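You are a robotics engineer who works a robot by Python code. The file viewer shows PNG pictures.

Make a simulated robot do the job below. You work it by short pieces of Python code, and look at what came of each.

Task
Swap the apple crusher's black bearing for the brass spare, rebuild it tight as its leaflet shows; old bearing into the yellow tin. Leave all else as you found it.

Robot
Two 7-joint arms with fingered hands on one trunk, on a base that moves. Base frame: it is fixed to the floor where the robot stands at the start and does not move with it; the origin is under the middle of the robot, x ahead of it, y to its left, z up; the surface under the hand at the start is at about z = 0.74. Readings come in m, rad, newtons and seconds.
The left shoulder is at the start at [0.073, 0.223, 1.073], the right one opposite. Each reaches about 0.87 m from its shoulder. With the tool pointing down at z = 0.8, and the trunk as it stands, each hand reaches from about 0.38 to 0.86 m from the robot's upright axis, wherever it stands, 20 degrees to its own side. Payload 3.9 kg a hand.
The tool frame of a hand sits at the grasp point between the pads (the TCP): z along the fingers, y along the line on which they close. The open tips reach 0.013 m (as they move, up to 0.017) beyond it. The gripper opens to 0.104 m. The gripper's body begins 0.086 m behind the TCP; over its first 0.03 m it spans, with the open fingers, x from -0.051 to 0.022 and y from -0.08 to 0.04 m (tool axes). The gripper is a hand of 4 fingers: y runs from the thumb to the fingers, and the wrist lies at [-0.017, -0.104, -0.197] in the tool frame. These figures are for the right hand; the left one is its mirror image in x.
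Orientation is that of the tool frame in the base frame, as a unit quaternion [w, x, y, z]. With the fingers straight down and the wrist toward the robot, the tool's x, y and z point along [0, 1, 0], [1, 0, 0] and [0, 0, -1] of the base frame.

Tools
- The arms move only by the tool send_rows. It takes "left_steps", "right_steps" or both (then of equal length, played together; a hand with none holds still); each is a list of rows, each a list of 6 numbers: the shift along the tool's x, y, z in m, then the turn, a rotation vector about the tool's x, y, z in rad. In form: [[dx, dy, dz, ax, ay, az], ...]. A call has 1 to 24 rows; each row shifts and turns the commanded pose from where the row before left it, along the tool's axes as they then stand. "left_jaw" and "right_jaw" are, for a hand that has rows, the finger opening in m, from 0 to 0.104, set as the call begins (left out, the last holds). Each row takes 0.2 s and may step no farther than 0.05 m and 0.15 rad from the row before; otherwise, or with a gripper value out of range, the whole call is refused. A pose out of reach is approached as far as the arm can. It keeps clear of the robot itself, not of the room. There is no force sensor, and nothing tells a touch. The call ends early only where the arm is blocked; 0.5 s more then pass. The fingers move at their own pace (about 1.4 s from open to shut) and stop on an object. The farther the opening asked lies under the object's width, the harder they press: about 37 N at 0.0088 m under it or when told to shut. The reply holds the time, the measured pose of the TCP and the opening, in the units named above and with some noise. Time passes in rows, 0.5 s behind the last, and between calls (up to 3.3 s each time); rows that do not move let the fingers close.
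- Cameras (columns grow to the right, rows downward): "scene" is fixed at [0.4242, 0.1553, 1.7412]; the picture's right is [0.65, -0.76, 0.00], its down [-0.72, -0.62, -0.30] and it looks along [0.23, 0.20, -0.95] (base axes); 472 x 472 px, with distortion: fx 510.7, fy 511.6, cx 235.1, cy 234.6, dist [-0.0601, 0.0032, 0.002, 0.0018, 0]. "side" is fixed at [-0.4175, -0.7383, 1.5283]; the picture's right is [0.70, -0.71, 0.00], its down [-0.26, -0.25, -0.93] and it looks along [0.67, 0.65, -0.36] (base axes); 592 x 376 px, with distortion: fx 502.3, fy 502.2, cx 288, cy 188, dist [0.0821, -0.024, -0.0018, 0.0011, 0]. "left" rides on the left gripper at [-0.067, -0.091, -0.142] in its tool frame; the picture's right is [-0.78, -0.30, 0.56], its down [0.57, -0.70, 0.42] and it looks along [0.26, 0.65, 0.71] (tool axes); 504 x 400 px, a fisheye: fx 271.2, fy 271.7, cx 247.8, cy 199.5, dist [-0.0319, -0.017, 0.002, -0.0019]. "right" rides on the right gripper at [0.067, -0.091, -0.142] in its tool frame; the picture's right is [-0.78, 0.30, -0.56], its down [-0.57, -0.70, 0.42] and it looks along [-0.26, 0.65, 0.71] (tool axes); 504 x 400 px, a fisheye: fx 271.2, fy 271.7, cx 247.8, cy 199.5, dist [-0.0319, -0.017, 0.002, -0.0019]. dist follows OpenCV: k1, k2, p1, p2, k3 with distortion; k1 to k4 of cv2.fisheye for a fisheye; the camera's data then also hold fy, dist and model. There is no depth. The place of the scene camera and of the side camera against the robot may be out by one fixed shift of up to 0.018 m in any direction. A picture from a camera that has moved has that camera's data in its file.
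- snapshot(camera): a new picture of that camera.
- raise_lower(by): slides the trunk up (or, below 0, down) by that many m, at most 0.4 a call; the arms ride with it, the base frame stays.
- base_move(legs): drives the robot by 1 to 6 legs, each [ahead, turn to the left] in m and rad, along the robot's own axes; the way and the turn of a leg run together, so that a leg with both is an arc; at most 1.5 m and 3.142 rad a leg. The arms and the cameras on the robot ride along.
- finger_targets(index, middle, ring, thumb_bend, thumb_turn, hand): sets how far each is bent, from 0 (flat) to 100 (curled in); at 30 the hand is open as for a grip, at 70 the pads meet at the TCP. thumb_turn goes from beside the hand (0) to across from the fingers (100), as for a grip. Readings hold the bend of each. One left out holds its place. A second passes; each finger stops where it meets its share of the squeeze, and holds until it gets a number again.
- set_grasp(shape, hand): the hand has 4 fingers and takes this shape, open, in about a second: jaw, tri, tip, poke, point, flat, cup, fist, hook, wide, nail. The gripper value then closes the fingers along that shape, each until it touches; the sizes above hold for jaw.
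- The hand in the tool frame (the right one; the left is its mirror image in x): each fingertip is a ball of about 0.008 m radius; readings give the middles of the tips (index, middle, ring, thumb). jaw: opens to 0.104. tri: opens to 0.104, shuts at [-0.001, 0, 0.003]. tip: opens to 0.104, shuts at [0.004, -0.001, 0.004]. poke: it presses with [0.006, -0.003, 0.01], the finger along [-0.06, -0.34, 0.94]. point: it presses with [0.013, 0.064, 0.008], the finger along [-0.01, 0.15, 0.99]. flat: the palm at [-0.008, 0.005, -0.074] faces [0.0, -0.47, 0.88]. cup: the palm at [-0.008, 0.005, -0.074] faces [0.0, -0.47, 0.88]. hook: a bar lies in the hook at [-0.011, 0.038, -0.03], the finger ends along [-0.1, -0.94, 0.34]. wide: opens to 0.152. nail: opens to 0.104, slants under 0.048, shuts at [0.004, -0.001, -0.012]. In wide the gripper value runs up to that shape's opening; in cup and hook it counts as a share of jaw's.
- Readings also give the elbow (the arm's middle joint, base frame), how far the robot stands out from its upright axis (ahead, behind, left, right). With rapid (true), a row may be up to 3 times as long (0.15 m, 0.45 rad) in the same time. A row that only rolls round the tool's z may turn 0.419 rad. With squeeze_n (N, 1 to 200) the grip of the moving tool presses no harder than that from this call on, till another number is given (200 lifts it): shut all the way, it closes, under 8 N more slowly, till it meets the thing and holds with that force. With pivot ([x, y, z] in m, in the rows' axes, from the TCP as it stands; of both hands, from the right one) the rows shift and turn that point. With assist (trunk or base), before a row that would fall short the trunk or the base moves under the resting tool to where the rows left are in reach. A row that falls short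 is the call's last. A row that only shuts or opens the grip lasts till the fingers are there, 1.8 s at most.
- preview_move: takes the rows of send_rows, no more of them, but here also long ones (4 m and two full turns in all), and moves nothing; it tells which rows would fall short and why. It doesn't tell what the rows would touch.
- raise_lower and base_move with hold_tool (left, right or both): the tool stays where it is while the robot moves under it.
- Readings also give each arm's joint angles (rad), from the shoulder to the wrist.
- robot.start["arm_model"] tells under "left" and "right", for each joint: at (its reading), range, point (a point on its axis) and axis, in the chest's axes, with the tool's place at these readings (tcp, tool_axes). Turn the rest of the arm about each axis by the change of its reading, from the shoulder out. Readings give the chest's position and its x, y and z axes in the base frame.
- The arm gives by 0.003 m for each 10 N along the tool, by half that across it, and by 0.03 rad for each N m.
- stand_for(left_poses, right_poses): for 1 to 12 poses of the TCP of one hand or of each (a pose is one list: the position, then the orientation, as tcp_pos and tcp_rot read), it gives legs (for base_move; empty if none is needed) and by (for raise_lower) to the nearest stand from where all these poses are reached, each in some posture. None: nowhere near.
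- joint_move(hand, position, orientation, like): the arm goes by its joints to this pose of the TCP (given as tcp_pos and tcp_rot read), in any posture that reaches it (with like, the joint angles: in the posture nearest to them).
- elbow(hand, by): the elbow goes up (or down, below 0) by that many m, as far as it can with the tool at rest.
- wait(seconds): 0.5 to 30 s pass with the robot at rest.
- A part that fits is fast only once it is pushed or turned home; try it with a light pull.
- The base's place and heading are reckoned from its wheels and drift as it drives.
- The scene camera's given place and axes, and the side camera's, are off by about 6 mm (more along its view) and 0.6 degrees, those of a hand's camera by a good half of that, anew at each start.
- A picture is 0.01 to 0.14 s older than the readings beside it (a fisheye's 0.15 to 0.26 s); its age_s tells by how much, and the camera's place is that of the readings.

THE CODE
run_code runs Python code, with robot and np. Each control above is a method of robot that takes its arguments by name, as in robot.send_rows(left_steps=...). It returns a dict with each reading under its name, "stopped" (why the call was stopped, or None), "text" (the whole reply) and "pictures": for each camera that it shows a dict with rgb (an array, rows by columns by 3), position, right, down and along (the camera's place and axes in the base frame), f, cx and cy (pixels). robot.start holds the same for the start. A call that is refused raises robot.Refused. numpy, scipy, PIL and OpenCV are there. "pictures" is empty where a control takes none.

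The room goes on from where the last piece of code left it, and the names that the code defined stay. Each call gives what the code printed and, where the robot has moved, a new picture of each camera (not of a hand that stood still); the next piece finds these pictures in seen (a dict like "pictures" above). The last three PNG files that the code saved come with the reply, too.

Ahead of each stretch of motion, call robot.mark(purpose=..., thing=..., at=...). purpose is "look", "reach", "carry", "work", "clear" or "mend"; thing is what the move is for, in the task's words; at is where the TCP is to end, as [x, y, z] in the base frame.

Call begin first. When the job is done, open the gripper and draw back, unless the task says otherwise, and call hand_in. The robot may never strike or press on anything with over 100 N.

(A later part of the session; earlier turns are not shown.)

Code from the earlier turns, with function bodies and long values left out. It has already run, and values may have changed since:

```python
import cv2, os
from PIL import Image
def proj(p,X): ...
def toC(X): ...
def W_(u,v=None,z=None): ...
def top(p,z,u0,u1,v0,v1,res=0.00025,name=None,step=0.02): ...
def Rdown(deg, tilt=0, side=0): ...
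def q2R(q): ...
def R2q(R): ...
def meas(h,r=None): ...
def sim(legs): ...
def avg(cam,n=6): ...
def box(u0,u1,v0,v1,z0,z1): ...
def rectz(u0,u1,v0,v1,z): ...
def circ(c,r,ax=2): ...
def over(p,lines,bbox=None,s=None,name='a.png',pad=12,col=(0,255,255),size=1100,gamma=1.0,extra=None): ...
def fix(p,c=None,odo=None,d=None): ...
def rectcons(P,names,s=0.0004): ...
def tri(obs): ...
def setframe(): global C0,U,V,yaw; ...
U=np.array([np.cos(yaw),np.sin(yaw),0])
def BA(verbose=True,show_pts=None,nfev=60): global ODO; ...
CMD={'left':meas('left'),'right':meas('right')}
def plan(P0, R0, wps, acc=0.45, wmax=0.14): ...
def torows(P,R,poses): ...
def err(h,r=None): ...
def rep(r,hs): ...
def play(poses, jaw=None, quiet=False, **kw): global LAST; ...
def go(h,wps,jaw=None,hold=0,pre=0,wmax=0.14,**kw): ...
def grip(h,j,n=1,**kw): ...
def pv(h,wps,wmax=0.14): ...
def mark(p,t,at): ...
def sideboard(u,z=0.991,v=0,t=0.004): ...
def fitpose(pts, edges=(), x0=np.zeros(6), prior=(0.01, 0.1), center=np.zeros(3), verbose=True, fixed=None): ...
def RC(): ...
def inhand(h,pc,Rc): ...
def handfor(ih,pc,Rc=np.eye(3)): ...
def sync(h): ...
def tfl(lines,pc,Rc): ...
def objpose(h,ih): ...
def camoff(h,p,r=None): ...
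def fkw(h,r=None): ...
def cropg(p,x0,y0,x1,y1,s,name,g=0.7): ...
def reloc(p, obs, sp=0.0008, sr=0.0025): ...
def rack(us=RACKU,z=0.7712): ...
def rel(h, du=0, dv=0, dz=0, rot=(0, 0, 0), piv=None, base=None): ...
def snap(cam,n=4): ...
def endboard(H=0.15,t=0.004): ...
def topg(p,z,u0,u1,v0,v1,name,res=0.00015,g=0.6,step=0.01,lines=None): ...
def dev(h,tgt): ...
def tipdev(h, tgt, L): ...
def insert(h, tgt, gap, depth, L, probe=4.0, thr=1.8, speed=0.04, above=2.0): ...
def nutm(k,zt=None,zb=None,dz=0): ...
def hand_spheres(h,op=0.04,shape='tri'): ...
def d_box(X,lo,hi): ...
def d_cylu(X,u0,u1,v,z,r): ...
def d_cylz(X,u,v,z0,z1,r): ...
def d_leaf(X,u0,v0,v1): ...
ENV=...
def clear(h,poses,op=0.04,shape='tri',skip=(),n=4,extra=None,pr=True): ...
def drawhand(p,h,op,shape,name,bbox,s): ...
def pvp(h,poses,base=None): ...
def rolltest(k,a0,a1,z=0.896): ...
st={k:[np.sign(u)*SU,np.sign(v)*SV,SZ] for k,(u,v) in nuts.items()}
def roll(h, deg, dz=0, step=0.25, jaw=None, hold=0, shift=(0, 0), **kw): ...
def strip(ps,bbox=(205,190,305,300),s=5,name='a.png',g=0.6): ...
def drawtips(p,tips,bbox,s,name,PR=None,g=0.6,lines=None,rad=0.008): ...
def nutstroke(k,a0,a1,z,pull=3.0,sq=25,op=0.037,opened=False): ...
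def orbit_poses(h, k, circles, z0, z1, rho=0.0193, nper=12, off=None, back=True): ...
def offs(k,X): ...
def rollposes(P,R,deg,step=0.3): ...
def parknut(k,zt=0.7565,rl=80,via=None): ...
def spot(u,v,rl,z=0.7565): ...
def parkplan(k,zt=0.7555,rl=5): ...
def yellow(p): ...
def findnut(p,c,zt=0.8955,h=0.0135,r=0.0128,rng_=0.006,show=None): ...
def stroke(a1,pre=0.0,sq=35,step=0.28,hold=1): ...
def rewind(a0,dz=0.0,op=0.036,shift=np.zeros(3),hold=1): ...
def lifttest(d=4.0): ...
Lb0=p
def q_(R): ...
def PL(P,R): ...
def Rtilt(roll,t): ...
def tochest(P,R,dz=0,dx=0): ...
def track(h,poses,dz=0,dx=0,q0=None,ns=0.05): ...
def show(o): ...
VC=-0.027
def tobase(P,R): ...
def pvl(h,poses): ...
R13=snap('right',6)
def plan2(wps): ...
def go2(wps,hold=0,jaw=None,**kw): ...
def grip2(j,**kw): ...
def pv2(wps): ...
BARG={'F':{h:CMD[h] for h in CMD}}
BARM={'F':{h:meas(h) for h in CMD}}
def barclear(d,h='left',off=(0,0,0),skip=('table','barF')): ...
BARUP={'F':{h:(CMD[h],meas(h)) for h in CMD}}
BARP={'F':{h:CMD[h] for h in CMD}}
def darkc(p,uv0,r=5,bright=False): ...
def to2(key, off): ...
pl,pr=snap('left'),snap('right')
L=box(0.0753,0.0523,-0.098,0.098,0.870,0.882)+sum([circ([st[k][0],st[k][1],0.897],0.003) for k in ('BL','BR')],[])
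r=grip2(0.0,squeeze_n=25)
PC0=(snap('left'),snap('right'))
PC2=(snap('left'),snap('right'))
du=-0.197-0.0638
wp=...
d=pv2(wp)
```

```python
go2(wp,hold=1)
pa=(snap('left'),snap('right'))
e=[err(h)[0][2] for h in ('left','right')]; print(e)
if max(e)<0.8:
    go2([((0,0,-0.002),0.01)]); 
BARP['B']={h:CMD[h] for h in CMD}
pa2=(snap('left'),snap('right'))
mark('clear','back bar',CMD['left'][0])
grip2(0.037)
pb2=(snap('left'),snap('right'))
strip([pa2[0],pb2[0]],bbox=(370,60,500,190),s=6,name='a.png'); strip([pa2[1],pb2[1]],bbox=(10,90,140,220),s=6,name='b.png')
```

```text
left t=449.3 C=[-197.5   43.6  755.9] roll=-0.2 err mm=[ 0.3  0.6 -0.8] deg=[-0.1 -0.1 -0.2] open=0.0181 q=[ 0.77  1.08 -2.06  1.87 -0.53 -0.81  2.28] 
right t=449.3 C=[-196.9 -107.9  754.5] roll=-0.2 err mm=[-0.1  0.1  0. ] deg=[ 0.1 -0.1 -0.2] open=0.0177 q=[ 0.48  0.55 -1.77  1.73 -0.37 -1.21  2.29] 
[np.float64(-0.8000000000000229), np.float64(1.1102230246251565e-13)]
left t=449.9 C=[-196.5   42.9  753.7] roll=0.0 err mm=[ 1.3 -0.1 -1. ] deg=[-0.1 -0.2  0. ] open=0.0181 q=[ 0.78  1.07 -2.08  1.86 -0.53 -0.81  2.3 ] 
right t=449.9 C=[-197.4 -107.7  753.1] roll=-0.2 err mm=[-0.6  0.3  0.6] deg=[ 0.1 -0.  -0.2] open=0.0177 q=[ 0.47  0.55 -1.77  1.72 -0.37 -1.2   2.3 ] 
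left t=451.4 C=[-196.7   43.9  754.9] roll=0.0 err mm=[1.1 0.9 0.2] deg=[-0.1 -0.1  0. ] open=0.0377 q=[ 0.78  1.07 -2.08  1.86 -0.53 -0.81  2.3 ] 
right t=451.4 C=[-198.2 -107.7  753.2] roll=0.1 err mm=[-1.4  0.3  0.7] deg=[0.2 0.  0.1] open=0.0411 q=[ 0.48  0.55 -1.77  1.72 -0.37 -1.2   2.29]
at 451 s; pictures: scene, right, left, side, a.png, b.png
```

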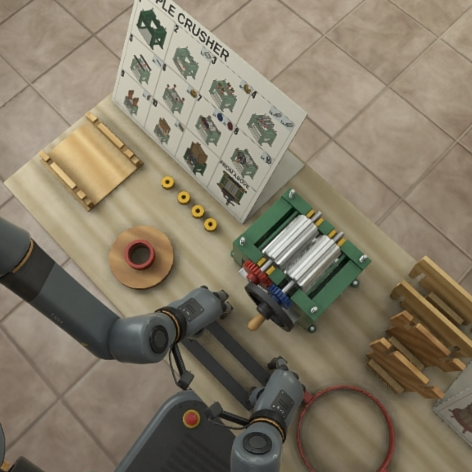

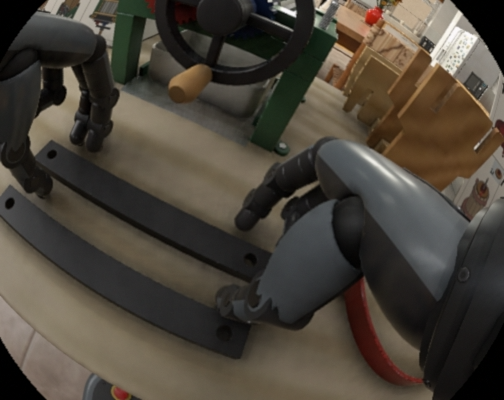

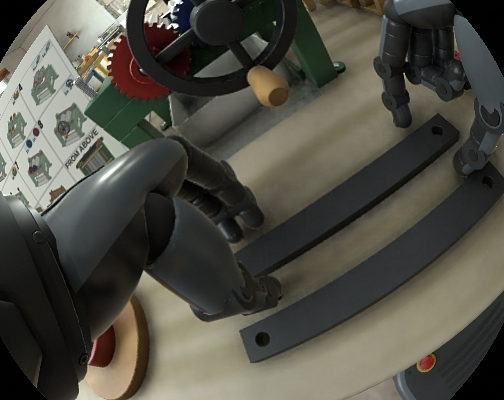

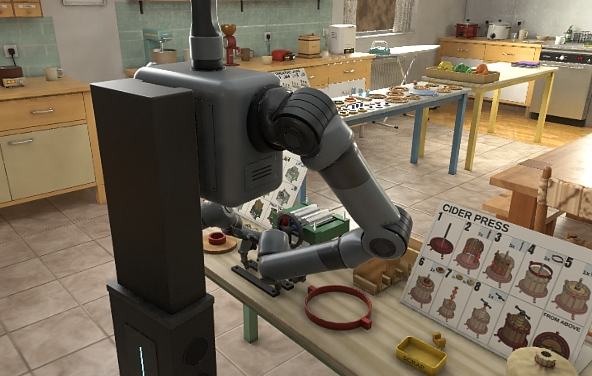

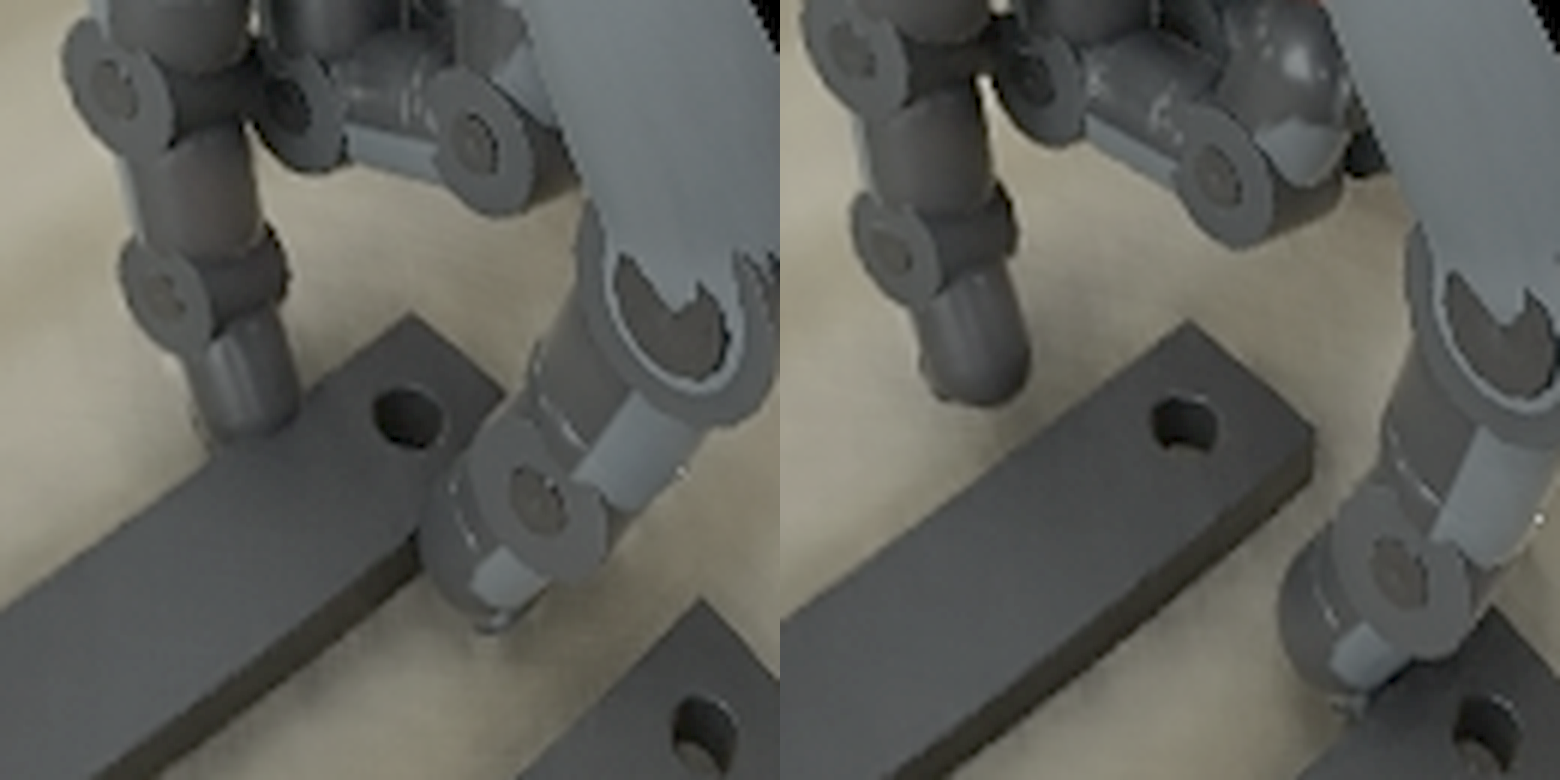

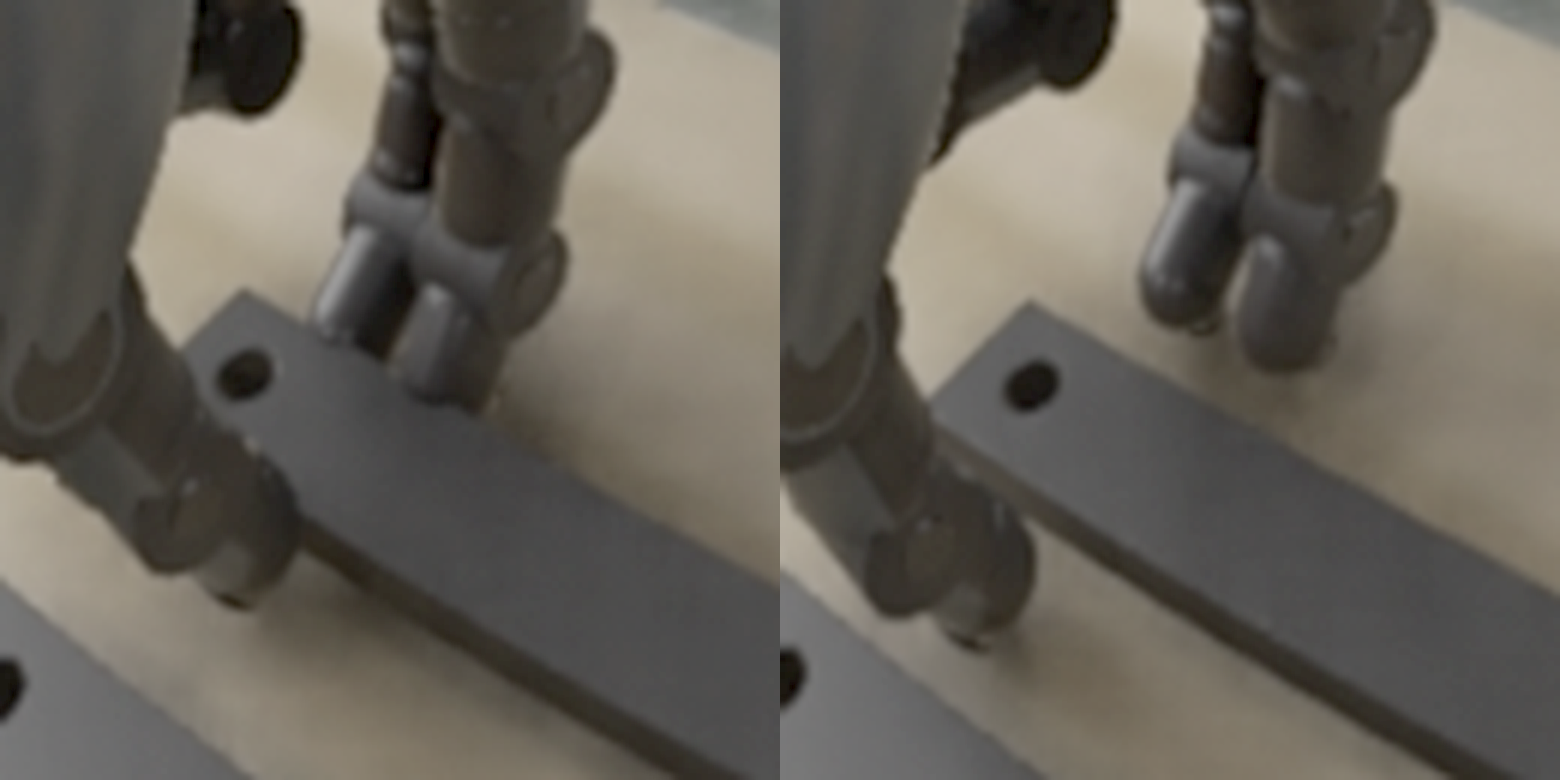

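```python
S7=snap('scene',10); SD3=snap('side',10)
top(S7,0.87,-0.18,0.10,-0.12,0.12,res=0.0003,name='a.png',step=0.02)
# side view of the fully open right hand, rectified on the tool plane x=0.004
P,R=R13['tcp']; q=fix(R13)
def toolplane(p,x0,y0,y1,z0,z1,res=0.0002):
    P,R=p['tcp']; q=fix(p); ys=np.arange(y0,y1,res); zs=np.arange(z0,z1,res); Y,Zz=np.meshgrid(ys,zs)
    X=P+x0*R[:,0]+Y[...,None]*R[:,1]+Zz[...,None]*R[:,2]; uv=proj(q,X.reshape(-1,3)).reshape(*Y.shape,2).astype(np.float32)
    im=cv2.remap(p['rgb'],uv[...,0],uv[...,1],cv2.INTER_CUBIC); im=(255*(im/255.)**0.6).astype(np.uint8).copy()
    for y in np.arange(np.ceil(y0*100)/100,y1,0.01): i=int((y-y0)/res); cv2.line(im,(i,0),(i,im.shape[0]),(0,200,200),1); cv2.putText(im,'%d'%round(y*1000),(i+2,12),0,0.4,(255,255,255))
    for z in np.arange(np.ceil(z0*100)/100,z1,0.01): i=int((z-z0)/res); cv2.line(im,(0,i),(im.shape[1],i),(0,200,200),1); cv2.putText(im,'%d'%round(z*1000),(2,i-2),0,0.4,(255,255,255))
    return im
Image.fromarray(toolplane(R13,0.004,-0.09,0.09,-0.07,0.03)).save('b.png')
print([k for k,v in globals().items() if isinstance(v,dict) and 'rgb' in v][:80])
```

```text
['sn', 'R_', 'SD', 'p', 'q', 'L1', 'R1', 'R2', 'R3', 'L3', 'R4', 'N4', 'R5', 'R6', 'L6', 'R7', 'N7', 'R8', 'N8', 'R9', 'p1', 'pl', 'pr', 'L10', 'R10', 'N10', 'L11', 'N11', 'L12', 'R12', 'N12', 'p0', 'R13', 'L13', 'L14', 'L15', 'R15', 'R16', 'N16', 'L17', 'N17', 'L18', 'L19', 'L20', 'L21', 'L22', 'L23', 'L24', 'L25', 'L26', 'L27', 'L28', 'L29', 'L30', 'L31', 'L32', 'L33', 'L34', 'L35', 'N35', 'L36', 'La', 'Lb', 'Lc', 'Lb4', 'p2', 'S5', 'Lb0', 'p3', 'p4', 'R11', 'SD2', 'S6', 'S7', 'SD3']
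at 451 s; pictures: a.png, b.png
```

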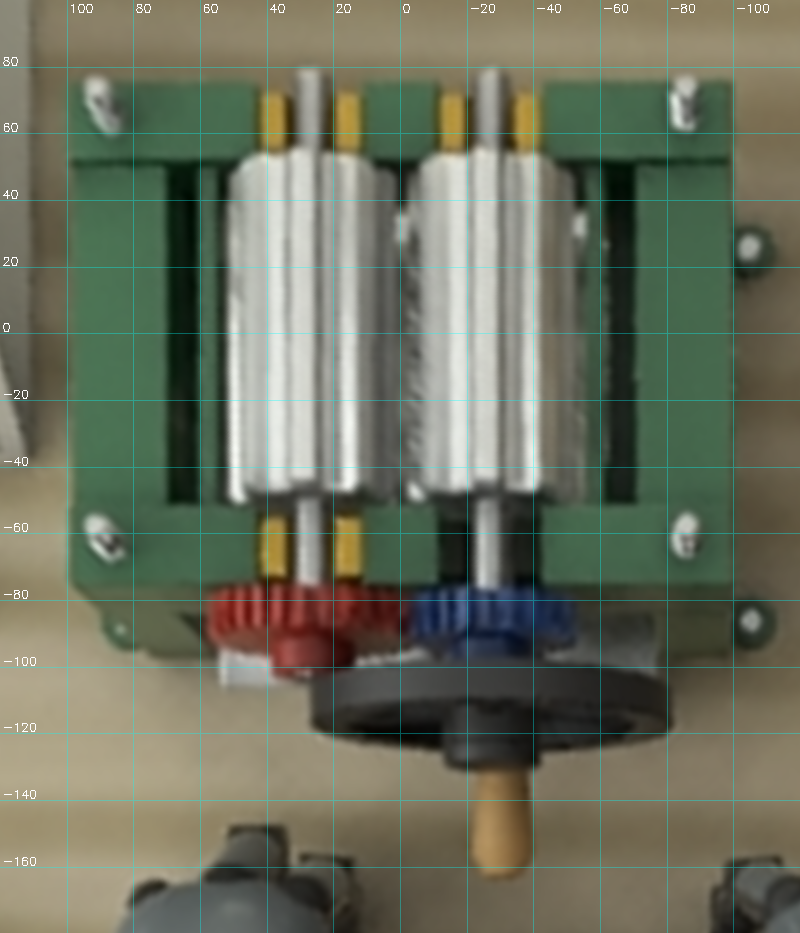

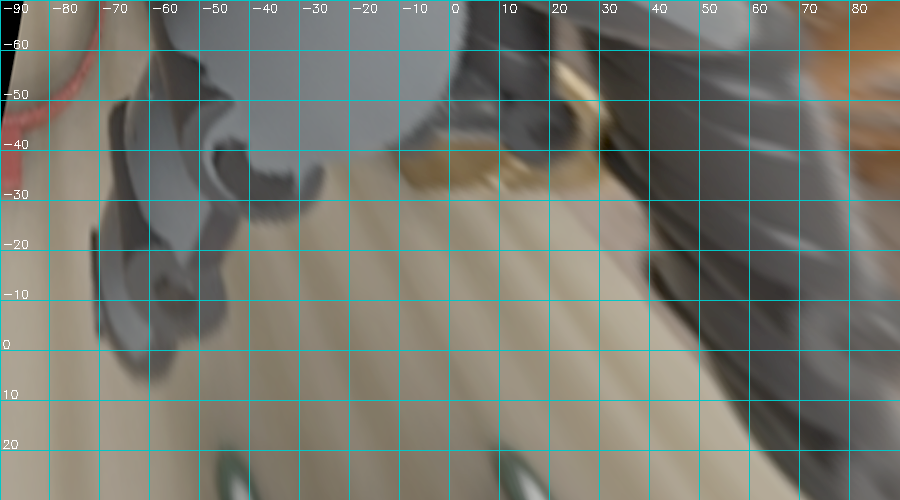

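```python
RV=-0.0268; RZ=0.864
def rollm(du=0,dv=0,dz=0,L=0.05):
    c=lambda u,r: circ([u+du,RV+dv,RZ+dz],r,0)
    return c(-L,0.026)+c(L,0.026)+c(0.079,0.004)+c(-0.078,0.025)+c(-0.089,0.025)+c(-0.104,0.055)+c(-0.115,0.055)
over(PC2[0],rollm()[:3],name='a.png',gamma=0.7,pad=15)
over(PC2[1],rollm()[:3],name='b.png',gamma=0.7,pad=15)
over(Lb0,rollm(),name='c.png',gamma=0.7,pad=15)
```

```text
a.png left cv(350,174,5)
b.png right cv(53,216,5)
c.png left cv(276,77,4)
at 451 s; pictures: a.png, b.png, c.png
```

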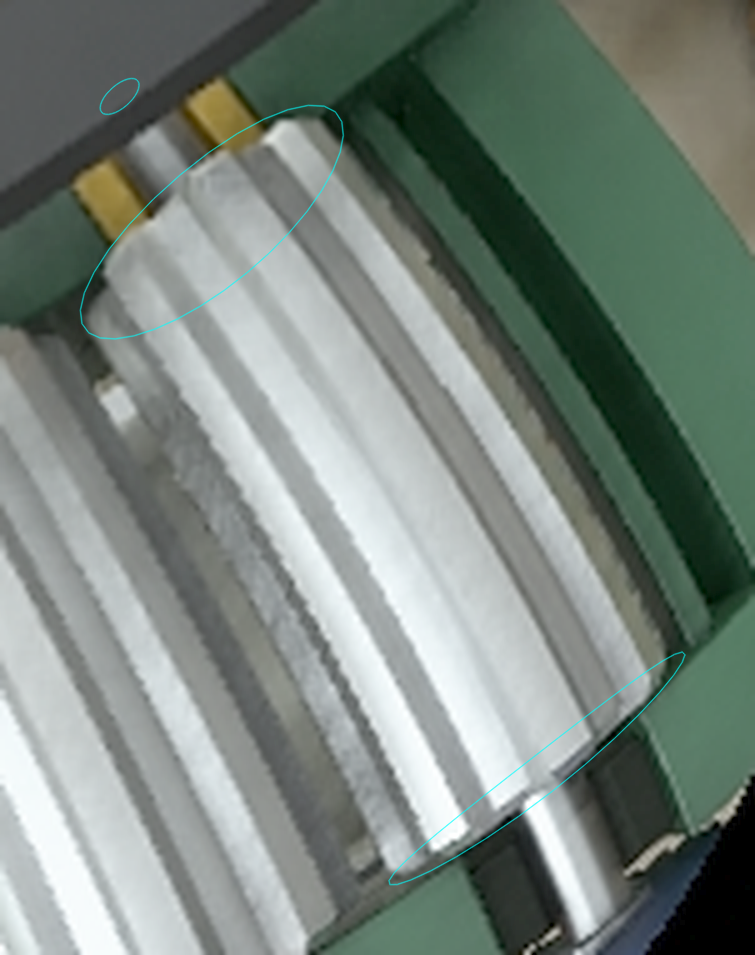

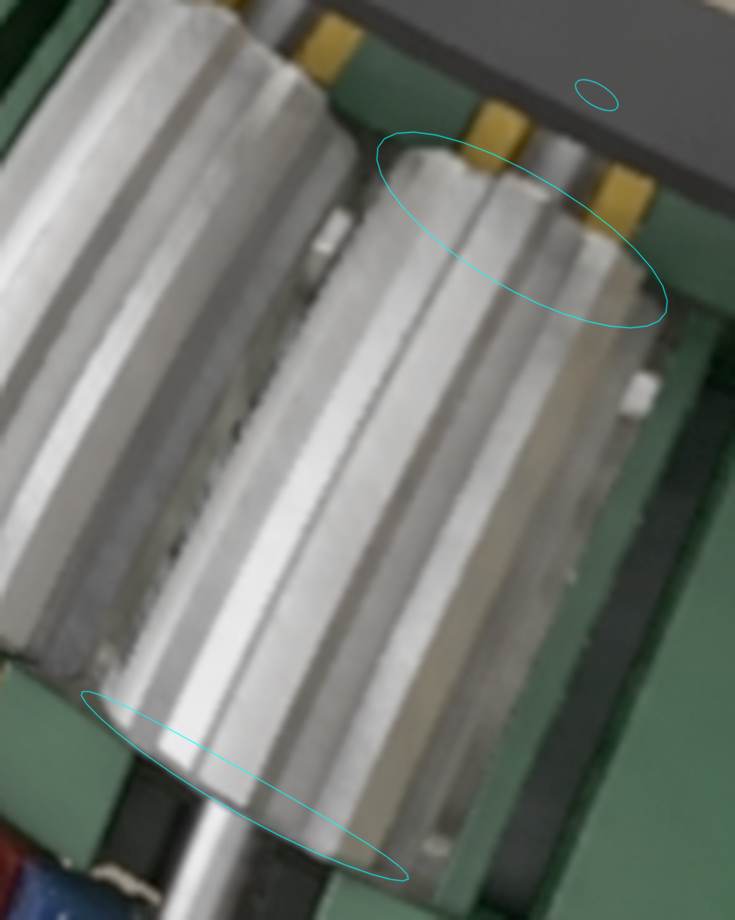

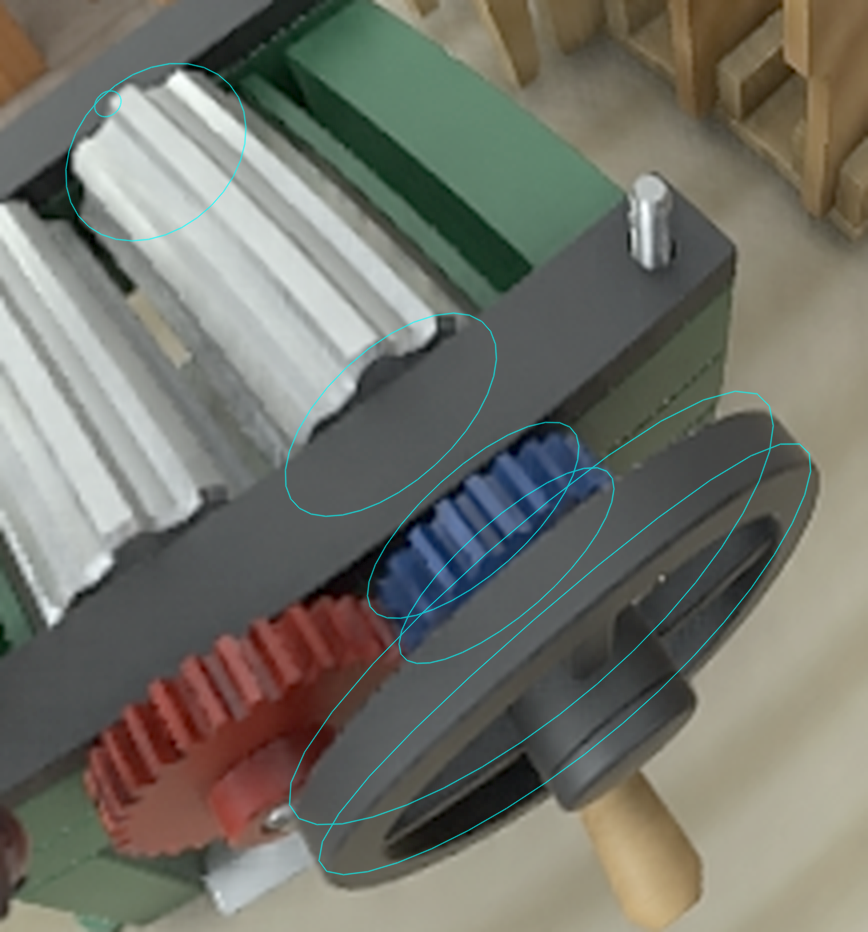

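```python
for k in ('barF','barB'): ENV.pop(k,None)
cl=toC(CMD['left'][0]); cr=toC(CMD['right'][0])
Rl=Rdown(5.5,1.0)
wl=[(W_(cl[0]-0.002,cl[1],0.80),None,0.1,0.02),(W_(-0.195,0.043,0.93),None,0.2,0.04),(W_(-0.12,0.02,0.965),Rl,0.2,0.04),(W_(0.001,-0.0204,0.955),Rl,0.18,0.02),(W_(0.001,-0.0204,0.925),Rl,0.08)]
wr=[(W_(cr[0]-0.002,cr[1]-0.008,0.80),None,0.1,0.02),(W_(-0.19,-0.16,0.90),None,0.2,0.04),(W_(-0.10,-0.20,0.945),Rdown(0),0.15)]
pl_=plan(*CMD['left'],wl); pr_=plan(*CMD['right'],wr)
clear('left',pl_[1:],0.037,skip=['table']); clear('left',pl_[-1:],0.112,skip=['table']); clear('right',pr_[1:],0.037,skip=['table'])
def pvb(d):
    N=max(len(p) for p in d.values()); a={}
    for h,ps in d.items():
        ps=ps+ps[-1:]*(N-len(ps))
        if N>24: ps=[ps[i] for i in np.linspace(0,N-1,25).round().astype(int)[1:]]
        a[h+'_steps']=torows(*CMD[h],ps)
    r=robot.preview_move(**a); print(N,'rows:',r['text'].split('fingertips at')[0][:600]); return r
r=pvb({'left':pl_,'right':pr_})
```

```text
clear: rollR 22mm(row 11, z4) | rollL 31mm(row 11, z4) | wheel 34mm(row 5, z4) | frame 48mm(row 11, z4)
clear: rollR 25mm(row 0, z4) | blue 29mm(row 0, z3) | rollL 31mm(row 0, z4) | wheel 33mm(row 0, z3)
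clear: hoop 37mm(row 0, z-35) | rackends 40mm(row 8, z4) | wheel 48mm(row 0, z-50) | frame 74mm(row 0, z-50)
13 rows: every row is in reach
left
at 451 s; pictures: scene, side
```

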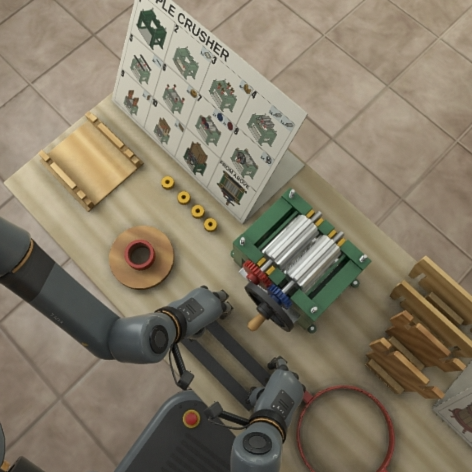

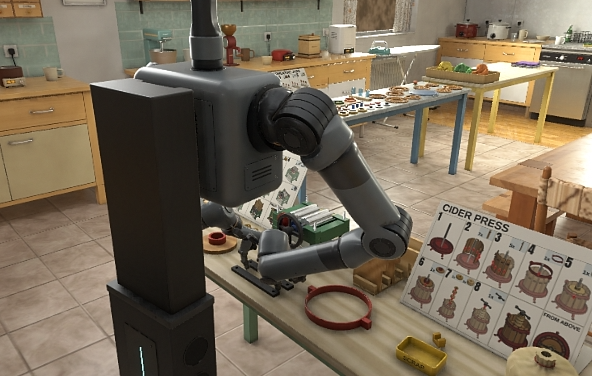

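```python
mark('reach','roller over the black bearing',W_(0.001,-0.0204,0.879))
play({'left':pl_+pl_[-1:],'right':pr_})
r=robot.set_grasp(shape='tip',hand='left'); LAST=r; print(r['left_fingertips'],r['left_bend'])
r=robot.finger_targets(index=26,thumb_bend=28,hand='left'); LAST=r; print(r['left_fingertips'],r['left_bend'])
Lr0,Rr0=snap('left',6),snap('right',6)
over(Lr0,rollm()[:3],name='a.png',gamma=0.7,pad=60)
over(Rr0,rollm(),name='b.png',gamma=0.7,pad=40)
```

```text
left t=455.1 C=[  1.3 -20.7 924.1] roll=5.4 err mm=[ 0.3 -0.3 -0.9] deg=[ 0.  -0.2 -0.1] open=0.0384 q=[ 1.33  0.94 -1.92  1.98  0.42 -0.94  1.86] 
right t=455.1 C=[-100.6 -200.2  945.4] roll=0.2 err mm=[-0.6 -0.2  0.4] deg=[ 0.2 -0.2  0.2] open=0.0390 q=[ 0.76  0.97 -1.54  2.36  0.14 -1.54  1.87] 
[[-0.0124, 0.0581, 0.003], [0.0107, -0.0035, -0.0423], [0.0307, -0.0063, -0.054], [0.0003, -0.0593, 0.0014]] [32.0, 91.0, 95.0, 35.0, 98.0]
[[-0.0124, 0.0608, 0.0018], [0.0109, -0.003, -0.0456], [0.0307, -0.0063, -0.054], [-0.0002, -0.0614, -0.001]] [28.0, 93.0, 95.0, 37.0, 98.0]
a.png left cv(193,135,4)
b.png right cv(0,31,4)
at 457 s; pictures: scene, right, left, side, a.png, b.png
```

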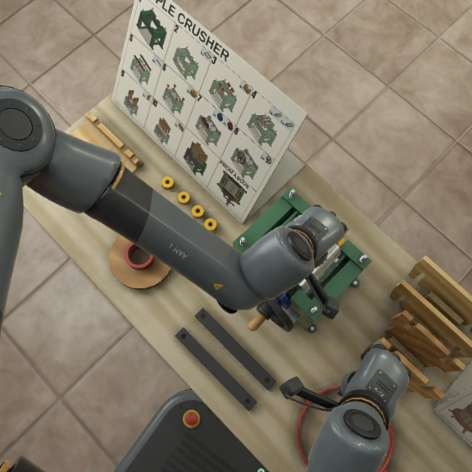

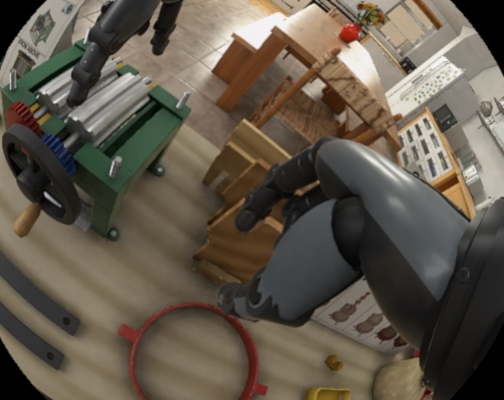

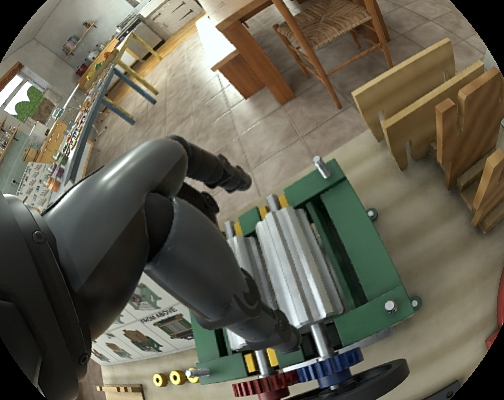

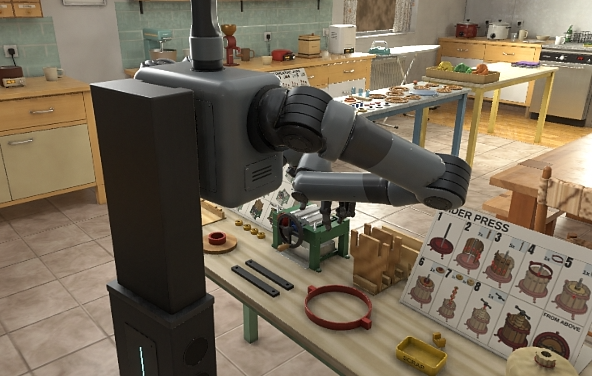

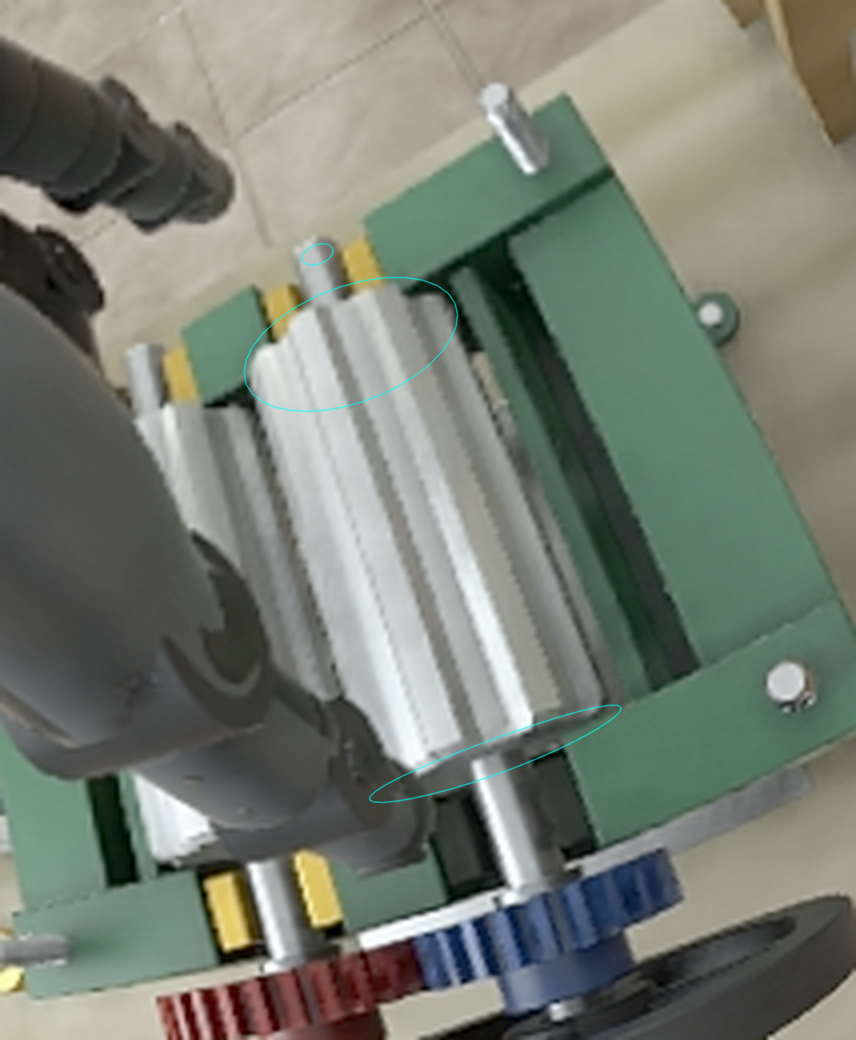

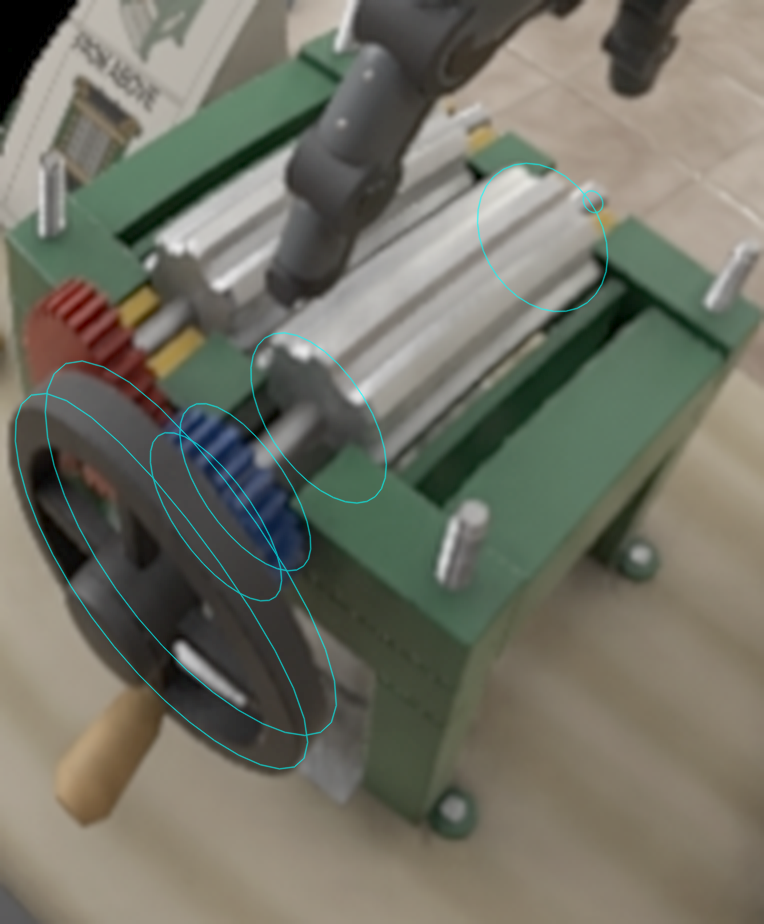

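```python
def uzplane(p,v,u0,u1,z0,z1,res=0.0002,g=0.6):
    q=fix(p); us=np.arange(u0,u1,res); zs=np.arange(z1,z0,-res); Uu,Zz=np.meshgrid(us,zs)
    X=W_(np.c_[Uu.ravel(),np.full(Uu.size,v),Zz.ravel()]); uv=proj(q,X).reshape(*Uu.shape,2).astype(np.float32)
    im=cv2.remap(p['rgb'],uv[...,0],uv[...,1],cv2.INTER_CUBIC); im=(255*(im/255.)**g).astype(np.uint8).copy(); ov=im.copy()
    for y in np.arange(np.ceil(u0*100)/100,u1,0.01): i=int((y-u0)/res); cv2.line(ov,(i,0),(i,im.shape[0]),(0,220,220),1); cv2.putText(ov,'%d'%round(y*1000),(i+2,12),0,0.4,(255,255,255))
    for z in np.arange(np.ceil(z0*100)/100,z1,0.01): i=int((z1-z)/res); cv2.line(ov,(0,i),(im.shape[1],i),(0,220,220),1); cv2.putText(ov,'%d'%round(z*1000),(2,i-2),0,0.4,(255,255,255))
    return cv2.addWeighted(im,0.4,ov,0.6,0)
def vzplane(p,u,v0,v1,z0,z1,res=0.0001,g=0.6,step=0.005):
    q=fix(p); vs=np.arange(v1,v0,-res); zs=np.arange(z1,z0,-res); Vv,Zz=np.meshgrid(vs,zs)
    X=W_(np.c_[np.full(Vv.size,u),Vv.ravel(),Zz.ravel()]); uv=proj(q,X).reshape(*Vv.shape,2).astype(np.float32)
    im=cv2.remap(p['rgb'],uv[...,0],uv[...,1],cv2.INTER_CUBIC); im=(255*(im/255.)**g).astype(np.uint8).copy(); ov=im.copy()
    for y in np.arange(np.ceil(v0/step)*step,v1,step): i=int((v1-y)/res); cv2.line(ov,(i,0),(i,im.shape[0]),(0,220,220),1); cv2.putText(ov,'%d'%round(y*1000),(i+2,12),0,0.4,(255,255,255))
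    for z in np.arange(np.ceil(z0/step)*step,z1,step): i=int((z1-z)/res); cv2.line(ov,(0,i),(im.shape[1],i),(0,220,220),1); cv2.putText(ov,'%d'%round(z*1000),(2,i-2),0,0.4,(255,255,255))
    return cv2.addWeighted(im,0.5,ov,0.5,0)
Image.fromarray(uzplane(Rr0,-0.0268,-0.11,0.10,0.84,0.99)).save('a.png')
Image.fromarray(vzplane(Rr0,-0.049,-0.065,0.012,0.84,0.90)).save('b.png')
P,R=meas('left'); print([toC(P+R@np.array(t)).round(4) for t in LAST['left_fingertips']])
```

```text
[array([ 0.0629, -0.0274,  0.9214]), array([-0.0021, -0.0101,  0.9697]), array([-0.0071,  0.0093,  0.9782]), array([-0.0598, -0.0267,  0.926 ])]
at 457 s; pictures: a.png, b.png
```

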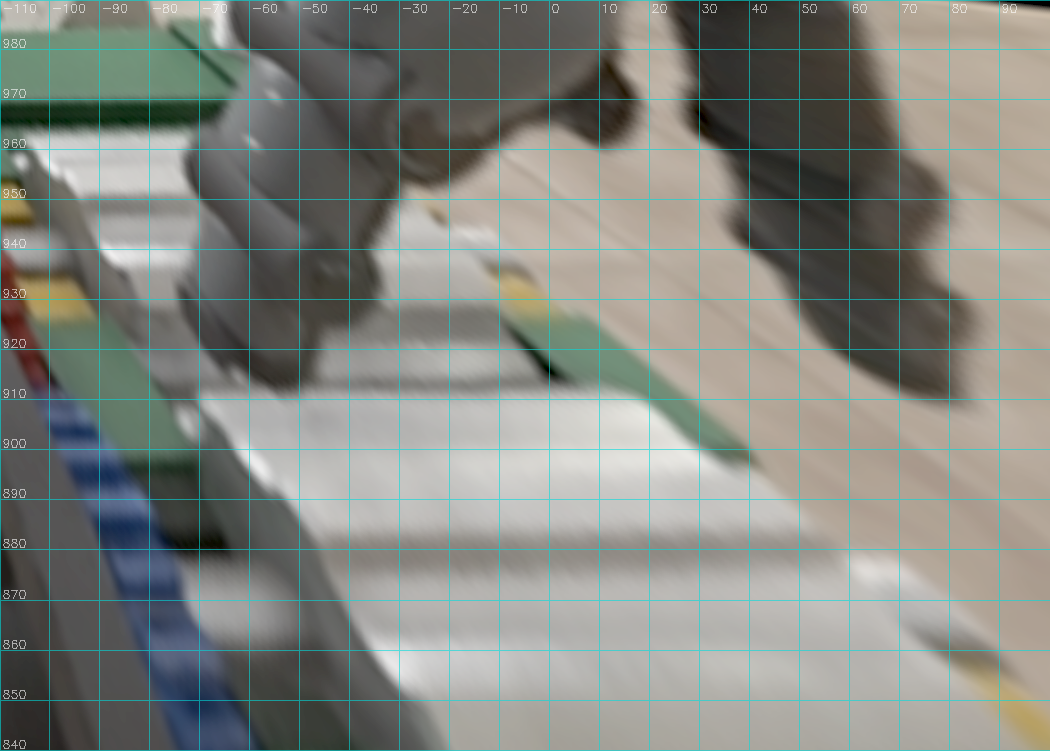

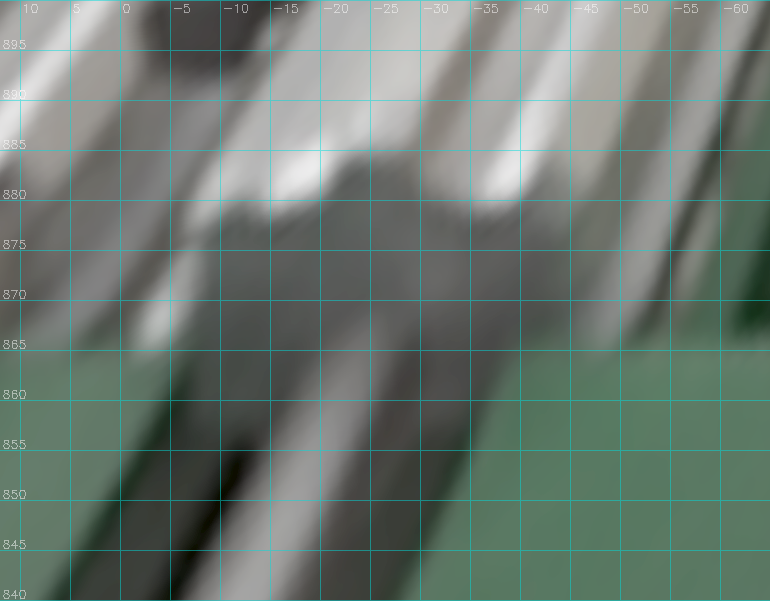

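```python
Rl=Rdown(5.5,-1.3)
go('left',[(W_(0.0002,-0.0203,0.895),Rl,0.05,0.003),(W_(0.0002,-0.0203,0.8787),Rl,0.025)],hold=1)
P,R=meas('left'); print([toC(P+R@np.array(t)).round(4) for t in LAST['left_fingertips']])
La,Ra=snap('left'),snap('right')
r=grip('left',0.0,squeeze_n=200); r=grip('left',0.0) if False else r
P,R=meas('left'); print(r['left_fingertips'],[toC(P+R@np.array(t)).round(4) for t in LAST['left_fingertips']])
Lb,Rb=snap('left'),snap('right')
strip([Ra,Rb],bbox=(20,20,190,190),s=5,name='a.png'); strip([La,Lb],bbox=(200,140,370,400),s=4,name='b.png')
```

```text
left t=459.1 C=[  1.  -20.9 878.8] roll=5.2 err mm=[ 0.8 -0.6  0.1] deg=[-0.   0.  -0.3] open=0.1104 q=[ 1.23  0.87 -1.95  1.87  0.26 -0.92  1.94] 
[array([ 0.0658, -0.0276,  0.8787]), array([-0.004 , -0.0104,  0.9243]), array([-0.0093,  0.009 ,  0.9326]), array([-0.0594, -0.0257,  0.8755])]
left t=460.2 C=[  0.  -21.5 879.5] roll=5.5 err mm=[-0.2 -1.2  0.8] deg=[-0.3  0.4  0. ] open=0.0970 q=[ 1.23  0.87 -1.95  1.88  0.28 -0.92  1.94] 
[[-0.0126, 0.0555, 0.0052], [0.0115, -0.0027, -0.051], [0.0297, -0.0072, -0.0591], [0.0027, -0.0567, 0.0026]] [array([ 0.0565, -0.0287,  0.8752]), array([-0.0046, -0.0101,  0.9304]), array([-0.0109,  0.0076,  0.9384]), array([-0.0566, -0.0242,  0.876 ])]
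at 460 s; pictures: scene, left, side, a.png, b.png
```

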